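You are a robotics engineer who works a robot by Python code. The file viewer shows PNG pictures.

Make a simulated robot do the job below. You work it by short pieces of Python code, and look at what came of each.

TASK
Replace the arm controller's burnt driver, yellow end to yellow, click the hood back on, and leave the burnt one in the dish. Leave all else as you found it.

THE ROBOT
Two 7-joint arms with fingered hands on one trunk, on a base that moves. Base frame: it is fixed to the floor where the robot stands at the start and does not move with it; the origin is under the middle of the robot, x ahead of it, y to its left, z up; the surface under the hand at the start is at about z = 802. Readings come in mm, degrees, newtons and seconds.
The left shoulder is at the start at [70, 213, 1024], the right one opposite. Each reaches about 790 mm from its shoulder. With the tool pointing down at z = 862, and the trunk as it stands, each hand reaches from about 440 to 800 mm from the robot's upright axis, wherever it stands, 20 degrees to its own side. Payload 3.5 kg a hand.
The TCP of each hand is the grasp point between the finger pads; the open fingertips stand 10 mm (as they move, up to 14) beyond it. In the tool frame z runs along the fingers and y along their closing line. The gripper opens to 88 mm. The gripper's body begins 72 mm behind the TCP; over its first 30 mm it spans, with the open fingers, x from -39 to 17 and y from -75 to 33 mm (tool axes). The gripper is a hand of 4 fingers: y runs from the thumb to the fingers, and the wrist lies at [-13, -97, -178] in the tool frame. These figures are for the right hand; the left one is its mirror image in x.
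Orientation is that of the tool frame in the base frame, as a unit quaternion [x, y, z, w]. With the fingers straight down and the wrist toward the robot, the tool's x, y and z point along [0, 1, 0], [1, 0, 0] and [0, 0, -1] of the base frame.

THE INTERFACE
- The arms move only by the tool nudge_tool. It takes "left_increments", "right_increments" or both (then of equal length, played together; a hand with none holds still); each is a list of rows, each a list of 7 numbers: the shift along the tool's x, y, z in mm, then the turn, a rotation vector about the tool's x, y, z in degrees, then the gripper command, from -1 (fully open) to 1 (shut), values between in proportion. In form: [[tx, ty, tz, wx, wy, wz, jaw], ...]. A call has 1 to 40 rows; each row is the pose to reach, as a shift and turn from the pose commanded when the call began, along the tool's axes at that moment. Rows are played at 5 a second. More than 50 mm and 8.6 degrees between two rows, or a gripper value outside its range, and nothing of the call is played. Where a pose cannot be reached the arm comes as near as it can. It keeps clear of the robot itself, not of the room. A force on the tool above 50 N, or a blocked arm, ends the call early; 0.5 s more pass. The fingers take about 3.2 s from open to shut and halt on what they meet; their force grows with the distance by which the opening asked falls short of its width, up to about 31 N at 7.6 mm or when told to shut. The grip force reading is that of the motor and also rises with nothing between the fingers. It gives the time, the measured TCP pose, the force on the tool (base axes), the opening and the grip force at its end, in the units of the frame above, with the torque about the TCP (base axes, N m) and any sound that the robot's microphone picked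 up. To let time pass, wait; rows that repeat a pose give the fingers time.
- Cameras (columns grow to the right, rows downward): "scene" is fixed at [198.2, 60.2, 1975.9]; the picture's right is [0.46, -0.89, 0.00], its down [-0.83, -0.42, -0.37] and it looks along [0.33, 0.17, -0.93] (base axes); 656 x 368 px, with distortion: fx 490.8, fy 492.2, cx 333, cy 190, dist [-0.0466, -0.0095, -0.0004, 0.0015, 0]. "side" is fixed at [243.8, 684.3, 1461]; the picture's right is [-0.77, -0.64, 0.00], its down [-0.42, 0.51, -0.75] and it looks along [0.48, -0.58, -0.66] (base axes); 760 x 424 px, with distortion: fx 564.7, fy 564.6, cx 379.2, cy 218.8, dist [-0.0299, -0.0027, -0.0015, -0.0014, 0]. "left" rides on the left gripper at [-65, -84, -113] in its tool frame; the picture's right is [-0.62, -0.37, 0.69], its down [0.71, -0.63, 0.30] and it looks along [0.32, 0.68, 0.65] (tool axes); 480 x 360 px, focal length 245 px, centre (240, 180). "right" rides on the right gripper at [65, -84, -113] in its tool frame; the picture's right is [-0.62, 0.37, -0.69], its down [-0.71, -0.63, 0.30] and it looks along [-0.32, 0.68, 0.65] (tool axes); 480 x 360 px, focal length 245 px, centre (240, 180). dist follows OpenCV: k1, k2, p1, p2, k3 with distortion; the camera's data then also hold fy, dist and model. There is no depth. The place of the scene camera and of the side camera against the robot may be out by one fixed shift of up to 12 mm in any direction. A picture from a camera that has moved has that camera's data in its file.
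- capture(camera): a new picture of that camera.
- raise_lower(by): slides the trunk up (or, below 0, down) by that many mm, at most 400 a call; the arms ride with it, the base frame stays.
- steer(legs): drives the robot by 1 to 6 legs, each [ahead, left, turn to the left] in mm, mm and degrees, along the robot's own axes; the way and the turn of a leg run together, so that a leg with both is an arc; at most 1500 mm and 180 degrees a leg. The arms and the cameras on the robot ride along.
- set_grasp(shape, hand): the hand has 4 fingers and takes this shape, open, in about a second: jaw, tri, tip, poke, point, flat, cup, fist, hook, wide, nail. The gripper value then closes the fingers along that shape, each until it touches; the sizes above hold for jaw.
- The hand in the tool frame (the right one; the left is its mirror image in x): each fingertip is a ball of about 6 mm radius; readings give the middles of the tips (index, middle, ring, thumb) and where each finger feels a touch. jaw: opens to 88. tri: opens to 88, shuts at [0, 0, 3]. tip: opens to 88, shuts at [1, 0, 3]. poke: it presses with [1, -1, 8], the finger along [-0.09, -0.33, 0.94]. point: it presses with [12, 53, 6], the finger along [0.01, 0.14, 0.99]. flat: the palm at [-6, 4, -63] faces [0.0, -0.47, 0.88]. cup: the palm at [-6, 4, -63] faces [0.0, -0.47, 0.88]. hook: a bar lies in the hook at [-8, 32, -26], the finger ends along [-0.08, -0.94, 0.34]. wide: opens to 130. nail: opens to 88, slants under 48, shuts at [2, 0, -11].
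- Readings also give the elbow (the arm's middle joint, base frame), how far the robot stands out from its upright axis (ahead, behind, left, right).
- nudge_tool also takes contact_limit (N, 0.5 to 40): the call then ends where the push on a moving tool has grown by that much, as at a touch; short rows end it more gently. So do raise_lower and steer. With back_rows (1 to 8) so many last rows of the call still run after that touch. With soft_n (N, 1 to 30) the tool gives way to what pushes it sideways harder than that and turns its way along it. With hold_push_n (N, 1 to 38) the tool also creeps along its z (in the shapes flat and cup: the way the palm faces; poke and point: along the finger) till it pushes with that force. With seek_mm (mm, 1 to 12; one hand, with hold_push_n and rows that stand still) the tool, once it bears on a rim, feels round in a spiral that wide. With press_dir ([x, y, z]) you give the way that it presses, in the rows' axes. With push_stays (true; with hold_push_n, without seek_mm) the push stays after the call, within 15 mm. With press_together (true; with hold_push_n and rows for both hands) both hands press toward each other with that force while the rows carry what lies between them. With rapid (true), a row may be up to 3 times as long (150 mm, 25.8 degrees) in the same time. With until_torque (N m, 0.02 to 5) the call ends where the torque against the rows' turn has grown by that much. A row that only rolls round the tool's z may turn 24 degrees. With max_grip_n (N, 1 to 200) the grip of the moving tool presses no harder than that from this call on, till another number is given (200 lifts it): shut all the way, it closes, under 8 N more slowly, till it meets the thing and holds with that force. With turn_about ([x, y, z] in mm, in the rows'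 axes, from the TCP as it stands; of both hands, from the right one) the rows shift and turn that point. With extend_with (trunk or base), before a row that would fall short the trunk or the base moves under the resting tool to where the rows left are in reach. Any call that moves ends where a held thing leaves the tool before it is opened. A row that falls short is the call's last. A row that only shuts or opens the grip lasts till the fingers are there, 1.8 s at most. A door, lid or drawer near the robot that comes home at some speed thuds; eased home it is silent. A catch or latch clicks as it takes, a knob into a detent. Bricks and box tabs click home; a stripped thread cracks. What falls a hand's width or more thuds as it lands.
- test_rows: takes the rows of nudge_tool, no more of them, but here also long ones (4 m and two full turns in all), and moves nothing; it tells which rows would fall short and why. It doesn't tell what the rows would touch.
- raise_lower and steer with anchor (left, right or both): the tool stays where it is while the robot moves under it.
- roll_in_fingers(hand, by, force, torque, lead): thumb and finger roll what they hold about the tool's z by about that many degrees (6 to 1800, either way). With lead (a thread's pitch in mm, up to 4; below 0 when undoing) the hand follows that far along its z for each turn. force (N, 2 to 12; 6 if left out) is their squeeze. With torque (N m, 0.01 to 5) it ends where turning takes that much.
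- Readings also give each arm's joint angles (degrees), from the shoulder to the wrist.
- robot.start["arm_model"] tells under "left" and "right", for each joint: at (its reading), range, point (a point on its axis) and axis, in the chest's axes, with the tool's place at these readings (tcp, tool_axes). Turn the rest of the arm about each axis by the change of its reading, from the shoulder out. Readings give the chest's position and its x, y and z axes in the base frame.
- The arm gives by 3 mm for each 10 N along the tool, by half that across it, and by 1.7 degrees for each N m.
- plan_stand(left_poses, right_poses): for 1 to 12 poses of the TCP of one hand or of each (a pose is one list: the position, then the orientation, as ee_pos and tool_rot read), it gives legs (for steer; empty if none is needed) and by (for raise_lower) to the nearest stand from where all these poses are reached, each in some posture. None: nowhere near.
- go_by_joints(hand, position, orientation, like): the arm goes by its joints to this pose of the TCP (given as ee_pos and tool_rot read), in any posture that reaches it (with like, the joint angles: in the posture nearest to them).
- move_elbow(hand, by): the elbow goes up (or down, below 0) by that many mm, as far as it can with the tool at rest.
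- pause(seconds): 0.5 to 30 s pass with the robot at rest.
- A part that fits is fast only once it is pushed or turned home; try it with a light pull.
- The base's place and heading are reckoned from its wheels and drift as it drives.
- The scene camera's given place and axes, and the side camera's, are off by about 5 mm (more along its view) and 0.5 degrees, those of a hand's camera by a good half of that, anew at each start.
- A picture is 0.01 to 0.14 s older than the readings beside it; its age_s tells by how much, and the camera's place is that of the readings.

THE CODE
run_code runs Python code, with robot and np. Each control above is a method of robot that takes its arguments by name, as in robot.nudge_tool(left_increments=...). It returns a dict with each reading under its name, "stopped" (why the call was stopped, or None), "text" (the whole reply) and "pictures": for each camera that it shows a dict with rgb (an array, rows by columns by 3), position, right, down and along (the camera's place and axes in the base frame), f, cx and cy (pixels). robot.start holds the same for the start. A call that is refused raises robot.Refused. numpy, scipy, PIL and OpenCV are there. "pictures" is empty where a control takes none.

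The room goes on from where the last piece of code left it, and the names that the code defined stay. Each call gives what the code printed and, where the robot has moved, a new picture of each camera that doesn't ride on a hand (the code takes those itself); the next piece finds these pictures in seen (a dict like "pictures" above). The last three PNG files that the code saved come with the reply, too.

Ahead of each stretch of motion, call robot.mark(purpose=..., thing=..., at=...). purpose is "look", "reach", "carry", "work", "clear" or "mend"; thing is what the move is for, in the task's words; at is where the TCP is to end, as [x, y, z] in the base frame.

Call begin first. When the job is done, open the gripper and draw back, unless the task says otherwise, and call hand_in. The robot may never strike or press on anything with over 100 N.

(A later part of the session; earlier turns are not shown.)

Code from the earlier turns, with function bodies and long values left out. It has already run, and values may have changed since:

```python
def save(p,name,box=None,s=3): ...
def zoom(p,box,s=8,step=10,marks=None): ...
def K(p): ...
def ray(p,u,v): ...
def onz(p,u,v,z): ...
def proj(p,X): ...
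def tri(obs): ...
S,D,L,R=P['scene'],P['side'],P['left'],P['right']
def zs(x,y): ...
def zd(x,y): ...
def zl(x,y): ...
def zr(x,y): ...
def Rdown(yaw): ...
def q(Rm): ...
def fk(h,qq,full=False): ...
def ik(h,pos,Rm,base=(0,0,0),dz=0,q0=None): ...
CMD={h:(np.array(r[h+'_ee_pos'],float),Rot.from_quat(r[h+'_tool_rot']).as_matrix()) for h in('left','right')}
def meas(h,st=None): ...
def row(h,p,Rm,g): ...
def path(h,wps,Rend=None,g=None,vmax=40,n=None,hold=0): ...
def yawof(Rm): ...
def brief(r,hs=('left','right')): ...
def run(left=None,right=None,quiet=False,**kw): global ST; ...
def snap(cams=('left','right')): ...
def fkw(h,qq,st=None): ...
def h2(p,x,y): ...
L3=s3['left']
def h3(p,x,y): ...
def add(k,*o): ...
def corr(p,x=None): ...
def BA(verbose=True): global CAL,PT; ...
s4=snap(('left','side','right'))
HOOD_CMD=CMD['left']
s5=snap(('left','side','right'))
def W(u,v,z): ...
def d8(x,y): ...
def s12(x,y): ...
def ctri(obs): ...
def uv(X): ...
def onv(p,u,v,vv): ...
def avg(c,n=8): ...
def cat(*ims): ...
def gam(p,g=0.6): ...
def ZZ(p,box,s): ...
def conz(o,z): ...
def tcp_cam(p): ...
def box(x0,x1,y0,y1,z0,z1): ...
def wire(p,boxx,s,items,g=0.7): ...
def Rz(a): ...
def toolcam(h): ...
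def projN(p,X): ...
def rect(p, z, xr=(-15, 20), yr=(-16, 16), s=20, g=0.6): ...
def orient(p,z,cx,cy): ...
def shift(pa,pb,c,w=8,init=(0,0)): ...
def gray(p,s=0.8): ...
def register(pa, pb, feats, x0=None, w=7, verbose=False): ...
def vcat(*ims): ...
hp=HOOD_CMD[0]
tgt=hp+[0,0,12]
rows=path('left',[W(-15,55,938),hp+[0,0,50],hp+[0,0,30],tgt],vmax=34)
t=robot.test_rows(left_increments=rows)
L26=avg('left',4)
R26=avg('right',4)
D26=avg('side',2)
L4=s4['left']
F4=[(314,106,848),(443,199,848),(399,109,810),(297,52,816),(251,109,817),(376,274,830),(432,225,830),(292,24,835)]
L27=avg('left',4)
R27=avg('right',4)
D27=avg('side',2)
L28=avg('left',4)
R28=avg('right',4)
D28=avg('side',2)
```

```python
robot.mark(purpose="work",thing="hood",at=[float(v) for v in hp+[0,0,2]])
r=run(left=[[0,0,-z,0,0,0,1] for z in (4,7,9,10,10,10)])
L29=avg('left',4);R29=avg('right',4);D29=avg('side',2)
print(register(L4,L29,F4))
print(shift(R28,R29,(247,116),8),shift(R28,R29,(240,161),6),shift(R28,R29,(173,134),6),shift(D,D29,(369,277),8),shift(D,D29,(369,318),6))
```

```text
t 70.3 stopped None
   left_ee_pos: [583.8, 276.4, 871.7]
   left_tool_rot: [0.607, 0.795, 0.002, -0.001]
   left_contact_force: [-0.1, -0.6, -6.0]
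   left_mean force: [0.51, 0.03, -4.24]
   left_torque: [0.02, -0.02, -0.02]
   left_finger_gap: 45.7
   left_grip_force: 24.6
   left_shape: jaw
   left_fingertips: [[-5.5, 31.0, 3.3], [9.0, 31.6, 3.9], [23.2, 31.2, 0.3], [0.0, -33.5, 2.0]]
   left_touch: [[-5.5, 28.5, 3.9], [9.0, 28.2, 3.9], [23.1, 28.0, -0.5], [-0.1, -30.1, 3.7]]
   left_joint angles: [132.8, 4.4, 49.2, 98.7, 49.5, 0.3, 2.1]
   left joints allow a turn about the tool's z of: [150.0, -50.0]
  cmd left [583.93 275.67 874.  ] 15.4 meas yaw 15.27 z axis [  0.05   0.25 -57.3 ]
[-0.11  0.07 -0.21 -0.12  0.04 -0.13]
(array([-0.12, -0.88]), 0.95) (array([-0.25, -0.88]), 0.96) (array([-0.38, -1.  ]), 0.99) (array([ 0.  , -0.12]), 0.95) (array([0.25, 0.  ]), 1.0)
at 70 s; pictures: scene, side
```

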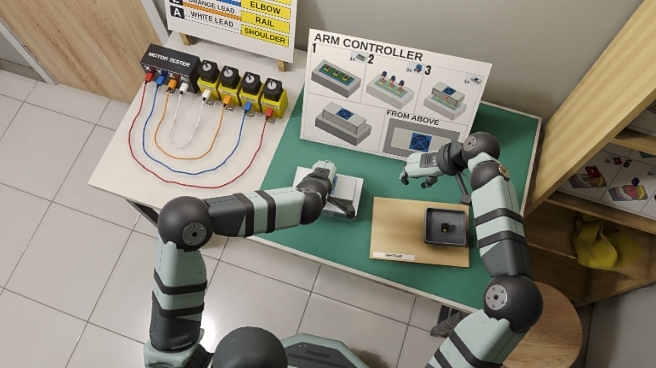

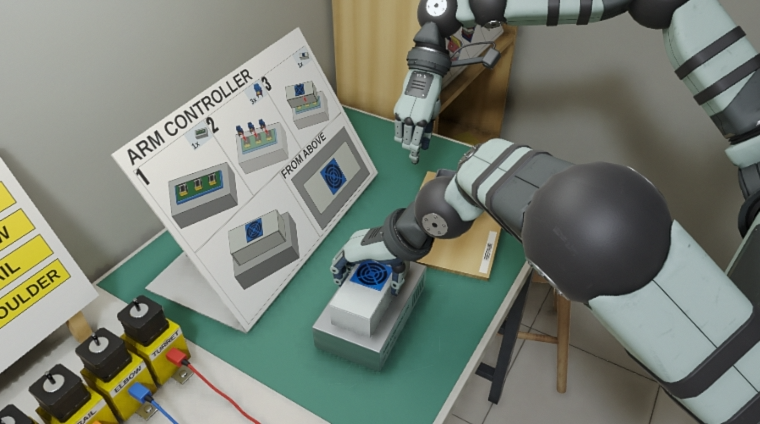

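```python
tgt=W(-60,130,1000)
robot.mark(purpose="clear",thing="hood",at=[float(v) for v in tgt])
r=run(left=[[0,0,1.8,0,0,0,1],[0,0,1.8,0,0,0,-1]],quiet=True);print(r['left_finger_gap'],r.get('heard'),r.get('left_touch'))
assert r['left_finger_gap']>65
p0=CMD['left'][0]
rows=path('left',[p0+[0,0,22],p0+[-1,2,48],tgt],vmax=32)
r=run(left=rows,right=[[0,0,0,0,0,0,-1]]*len(rows))
DF=avg('side',4);SF=avg('scene',4);RF=avg('right',2)
cat(zoom(D,(300,150,520,380),4),zoom(DF,(300,150,520,380),4)).save('a.png')
cat(zoom(S,(120,20,500,290),2.5,step=50),zoom(SF,(120,20,500,290),2.5,step=50)).save('b.png')
zoom(RF,(140,70,300,230),6).save('c.png')
```

```text
86.4 None None
t 75.4 stopped None
   left_ee_pos: [489.9, 389.1, 999.9]
   left_tool_rot: [0.606, 0.795, 0.001, -0.001]
   left_contact_force: [0.9, -0.1, -0.4]
   left_torque: [0.01, 0.0, -0.05]
   left_finger_gap: 86.5
   left_grip_force: 0.0
   left_shape: jaw
   left_fingertips: [[-4.1, 49.3, 2.3], [8.9, 49.5, 4.3], [23.1, 51.1, 1.7], [0.3, -50.9, 1.6]]
   left_joint angles: [156.7, 30.9, 48.2, 114.5, 57.1, -12.6, -12.1]
   right_ee_pos: [644.9, 89.3, 963.1]
   right_tool_rot: [-0.135, 0.991, -0.002, 0.0]
   right_contact_force: [0.0, 0.5, 0.4]
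   right_torque: [0.01, 0.0, -0.01]
   right_finger_gap: 81.6
   right_grip_force: 0.0
   right_shape: tip
   right_fingertips: [[-0.1, 49.1, 1.8], [-7.2, -3.4, -39.9], [-21.0, -5.6, -47.8], [-0.4, -50.2, 1.3]]
   right_joint angles: [133.4, 24.8, 30.3, 69.6, 3.7, -69.0, -88.9]
   left joints allow a turn about the tool's z of: [240.0, -80.0]
   right joints allow a turn about the tool's z of: [160.0, -50.0]
  cmd left [ 490.03  388.9  1000.  ] 15.4 meas yaw 15.37 z axis [ -0.02   0.16 -57.3 ]
  cmd right [645.15  89.34 965.  ] 104.95 meas yaw 105.51 z axis [  0.03  -0.23 -57.3 ]
at 78 s; pictures: scene, side, a.png, b.png, c.png
```

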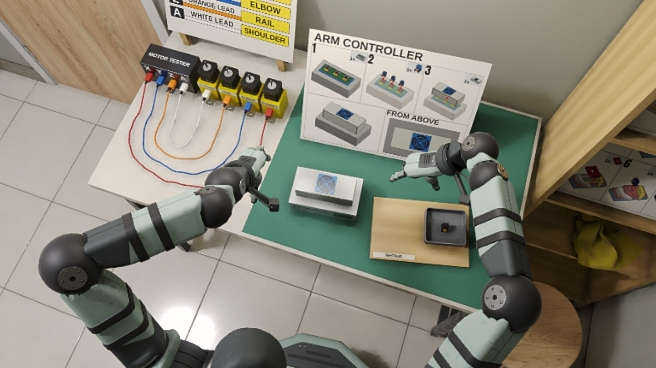

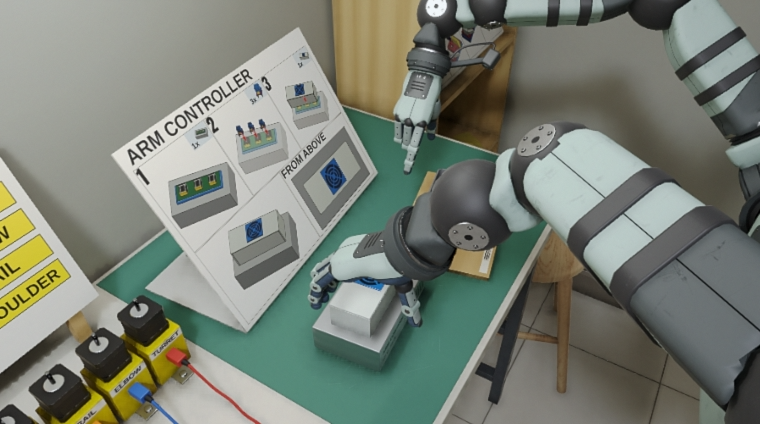

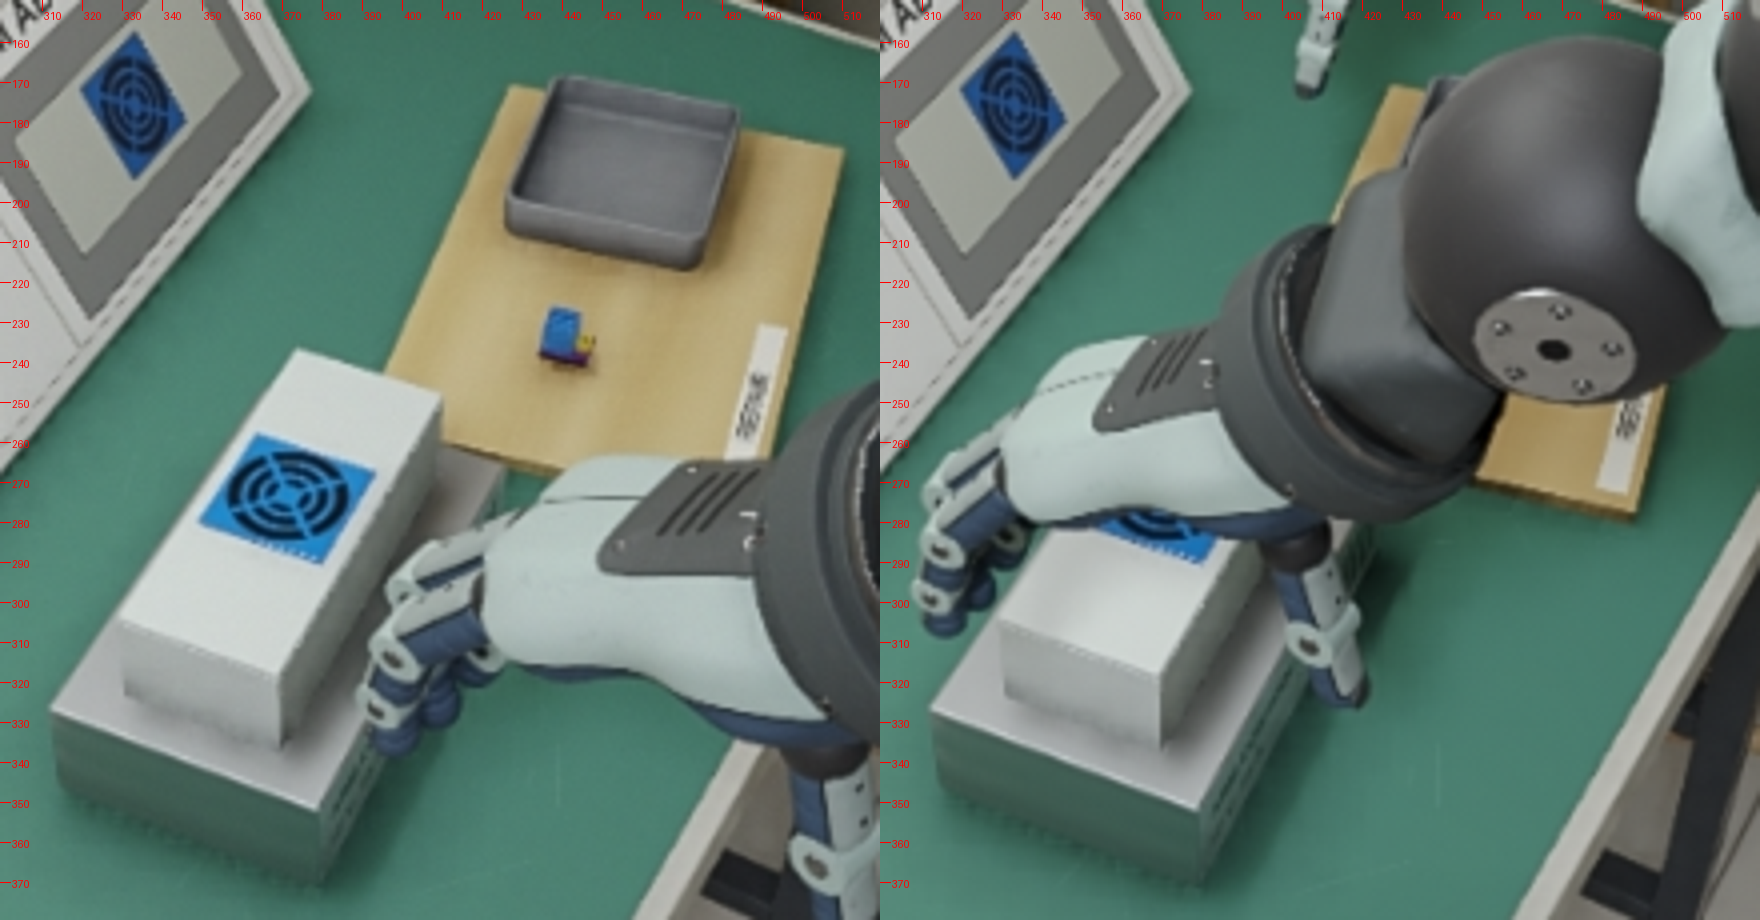

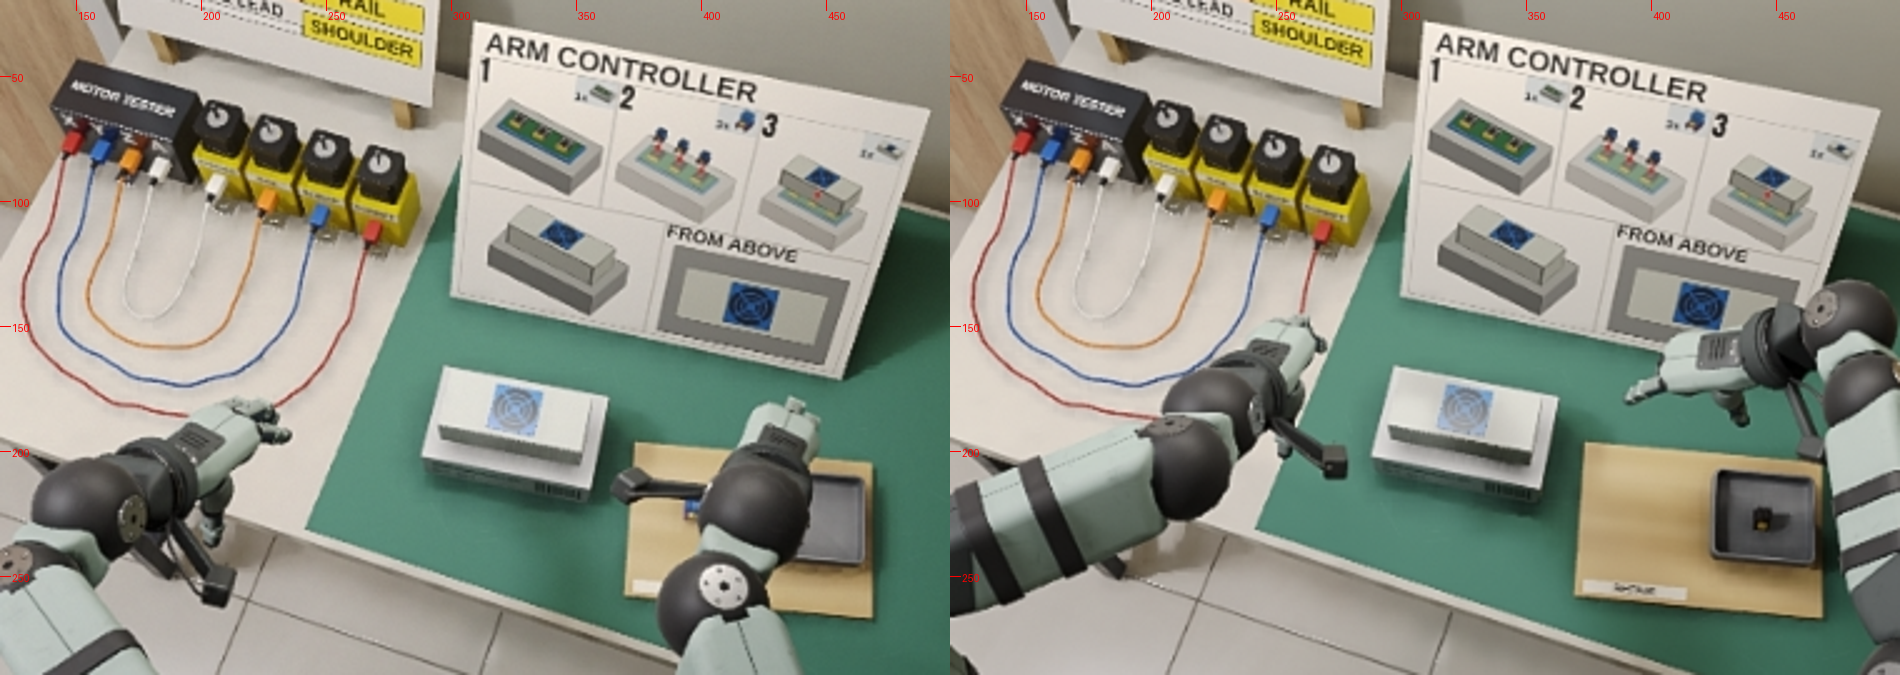

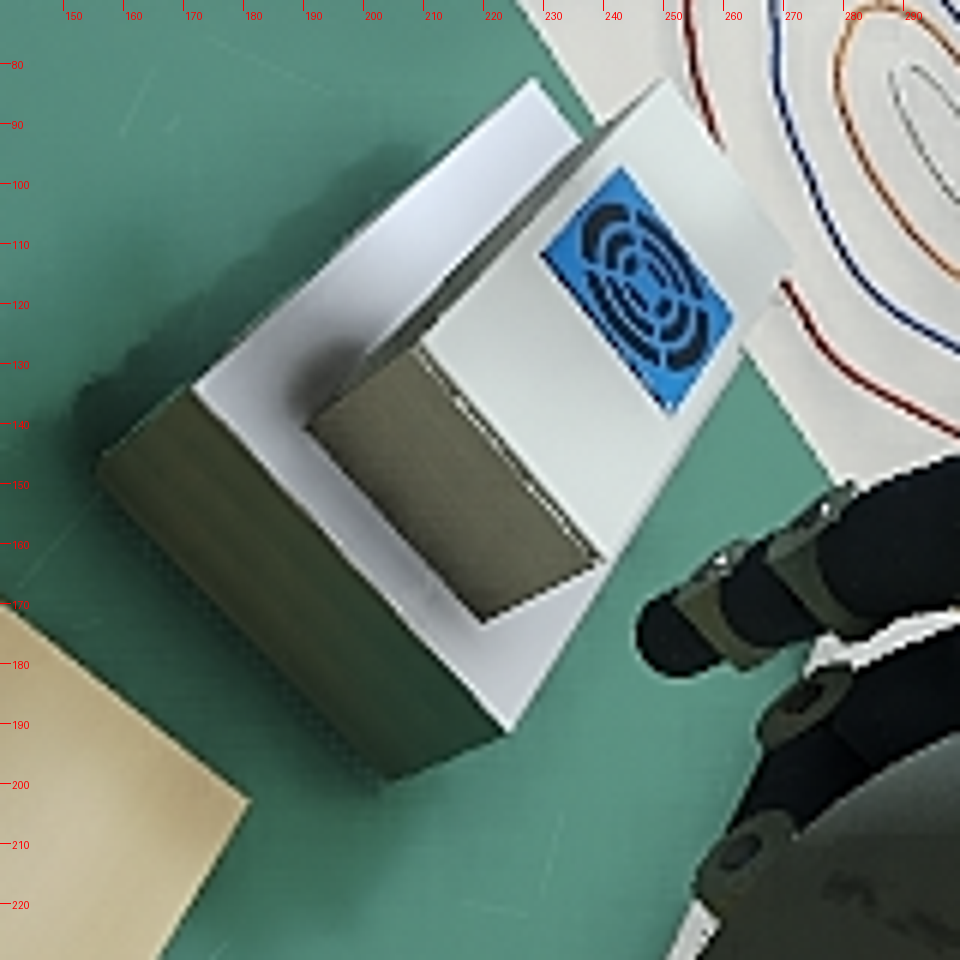

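Request:
hand_in()

```text
Handed in.
```

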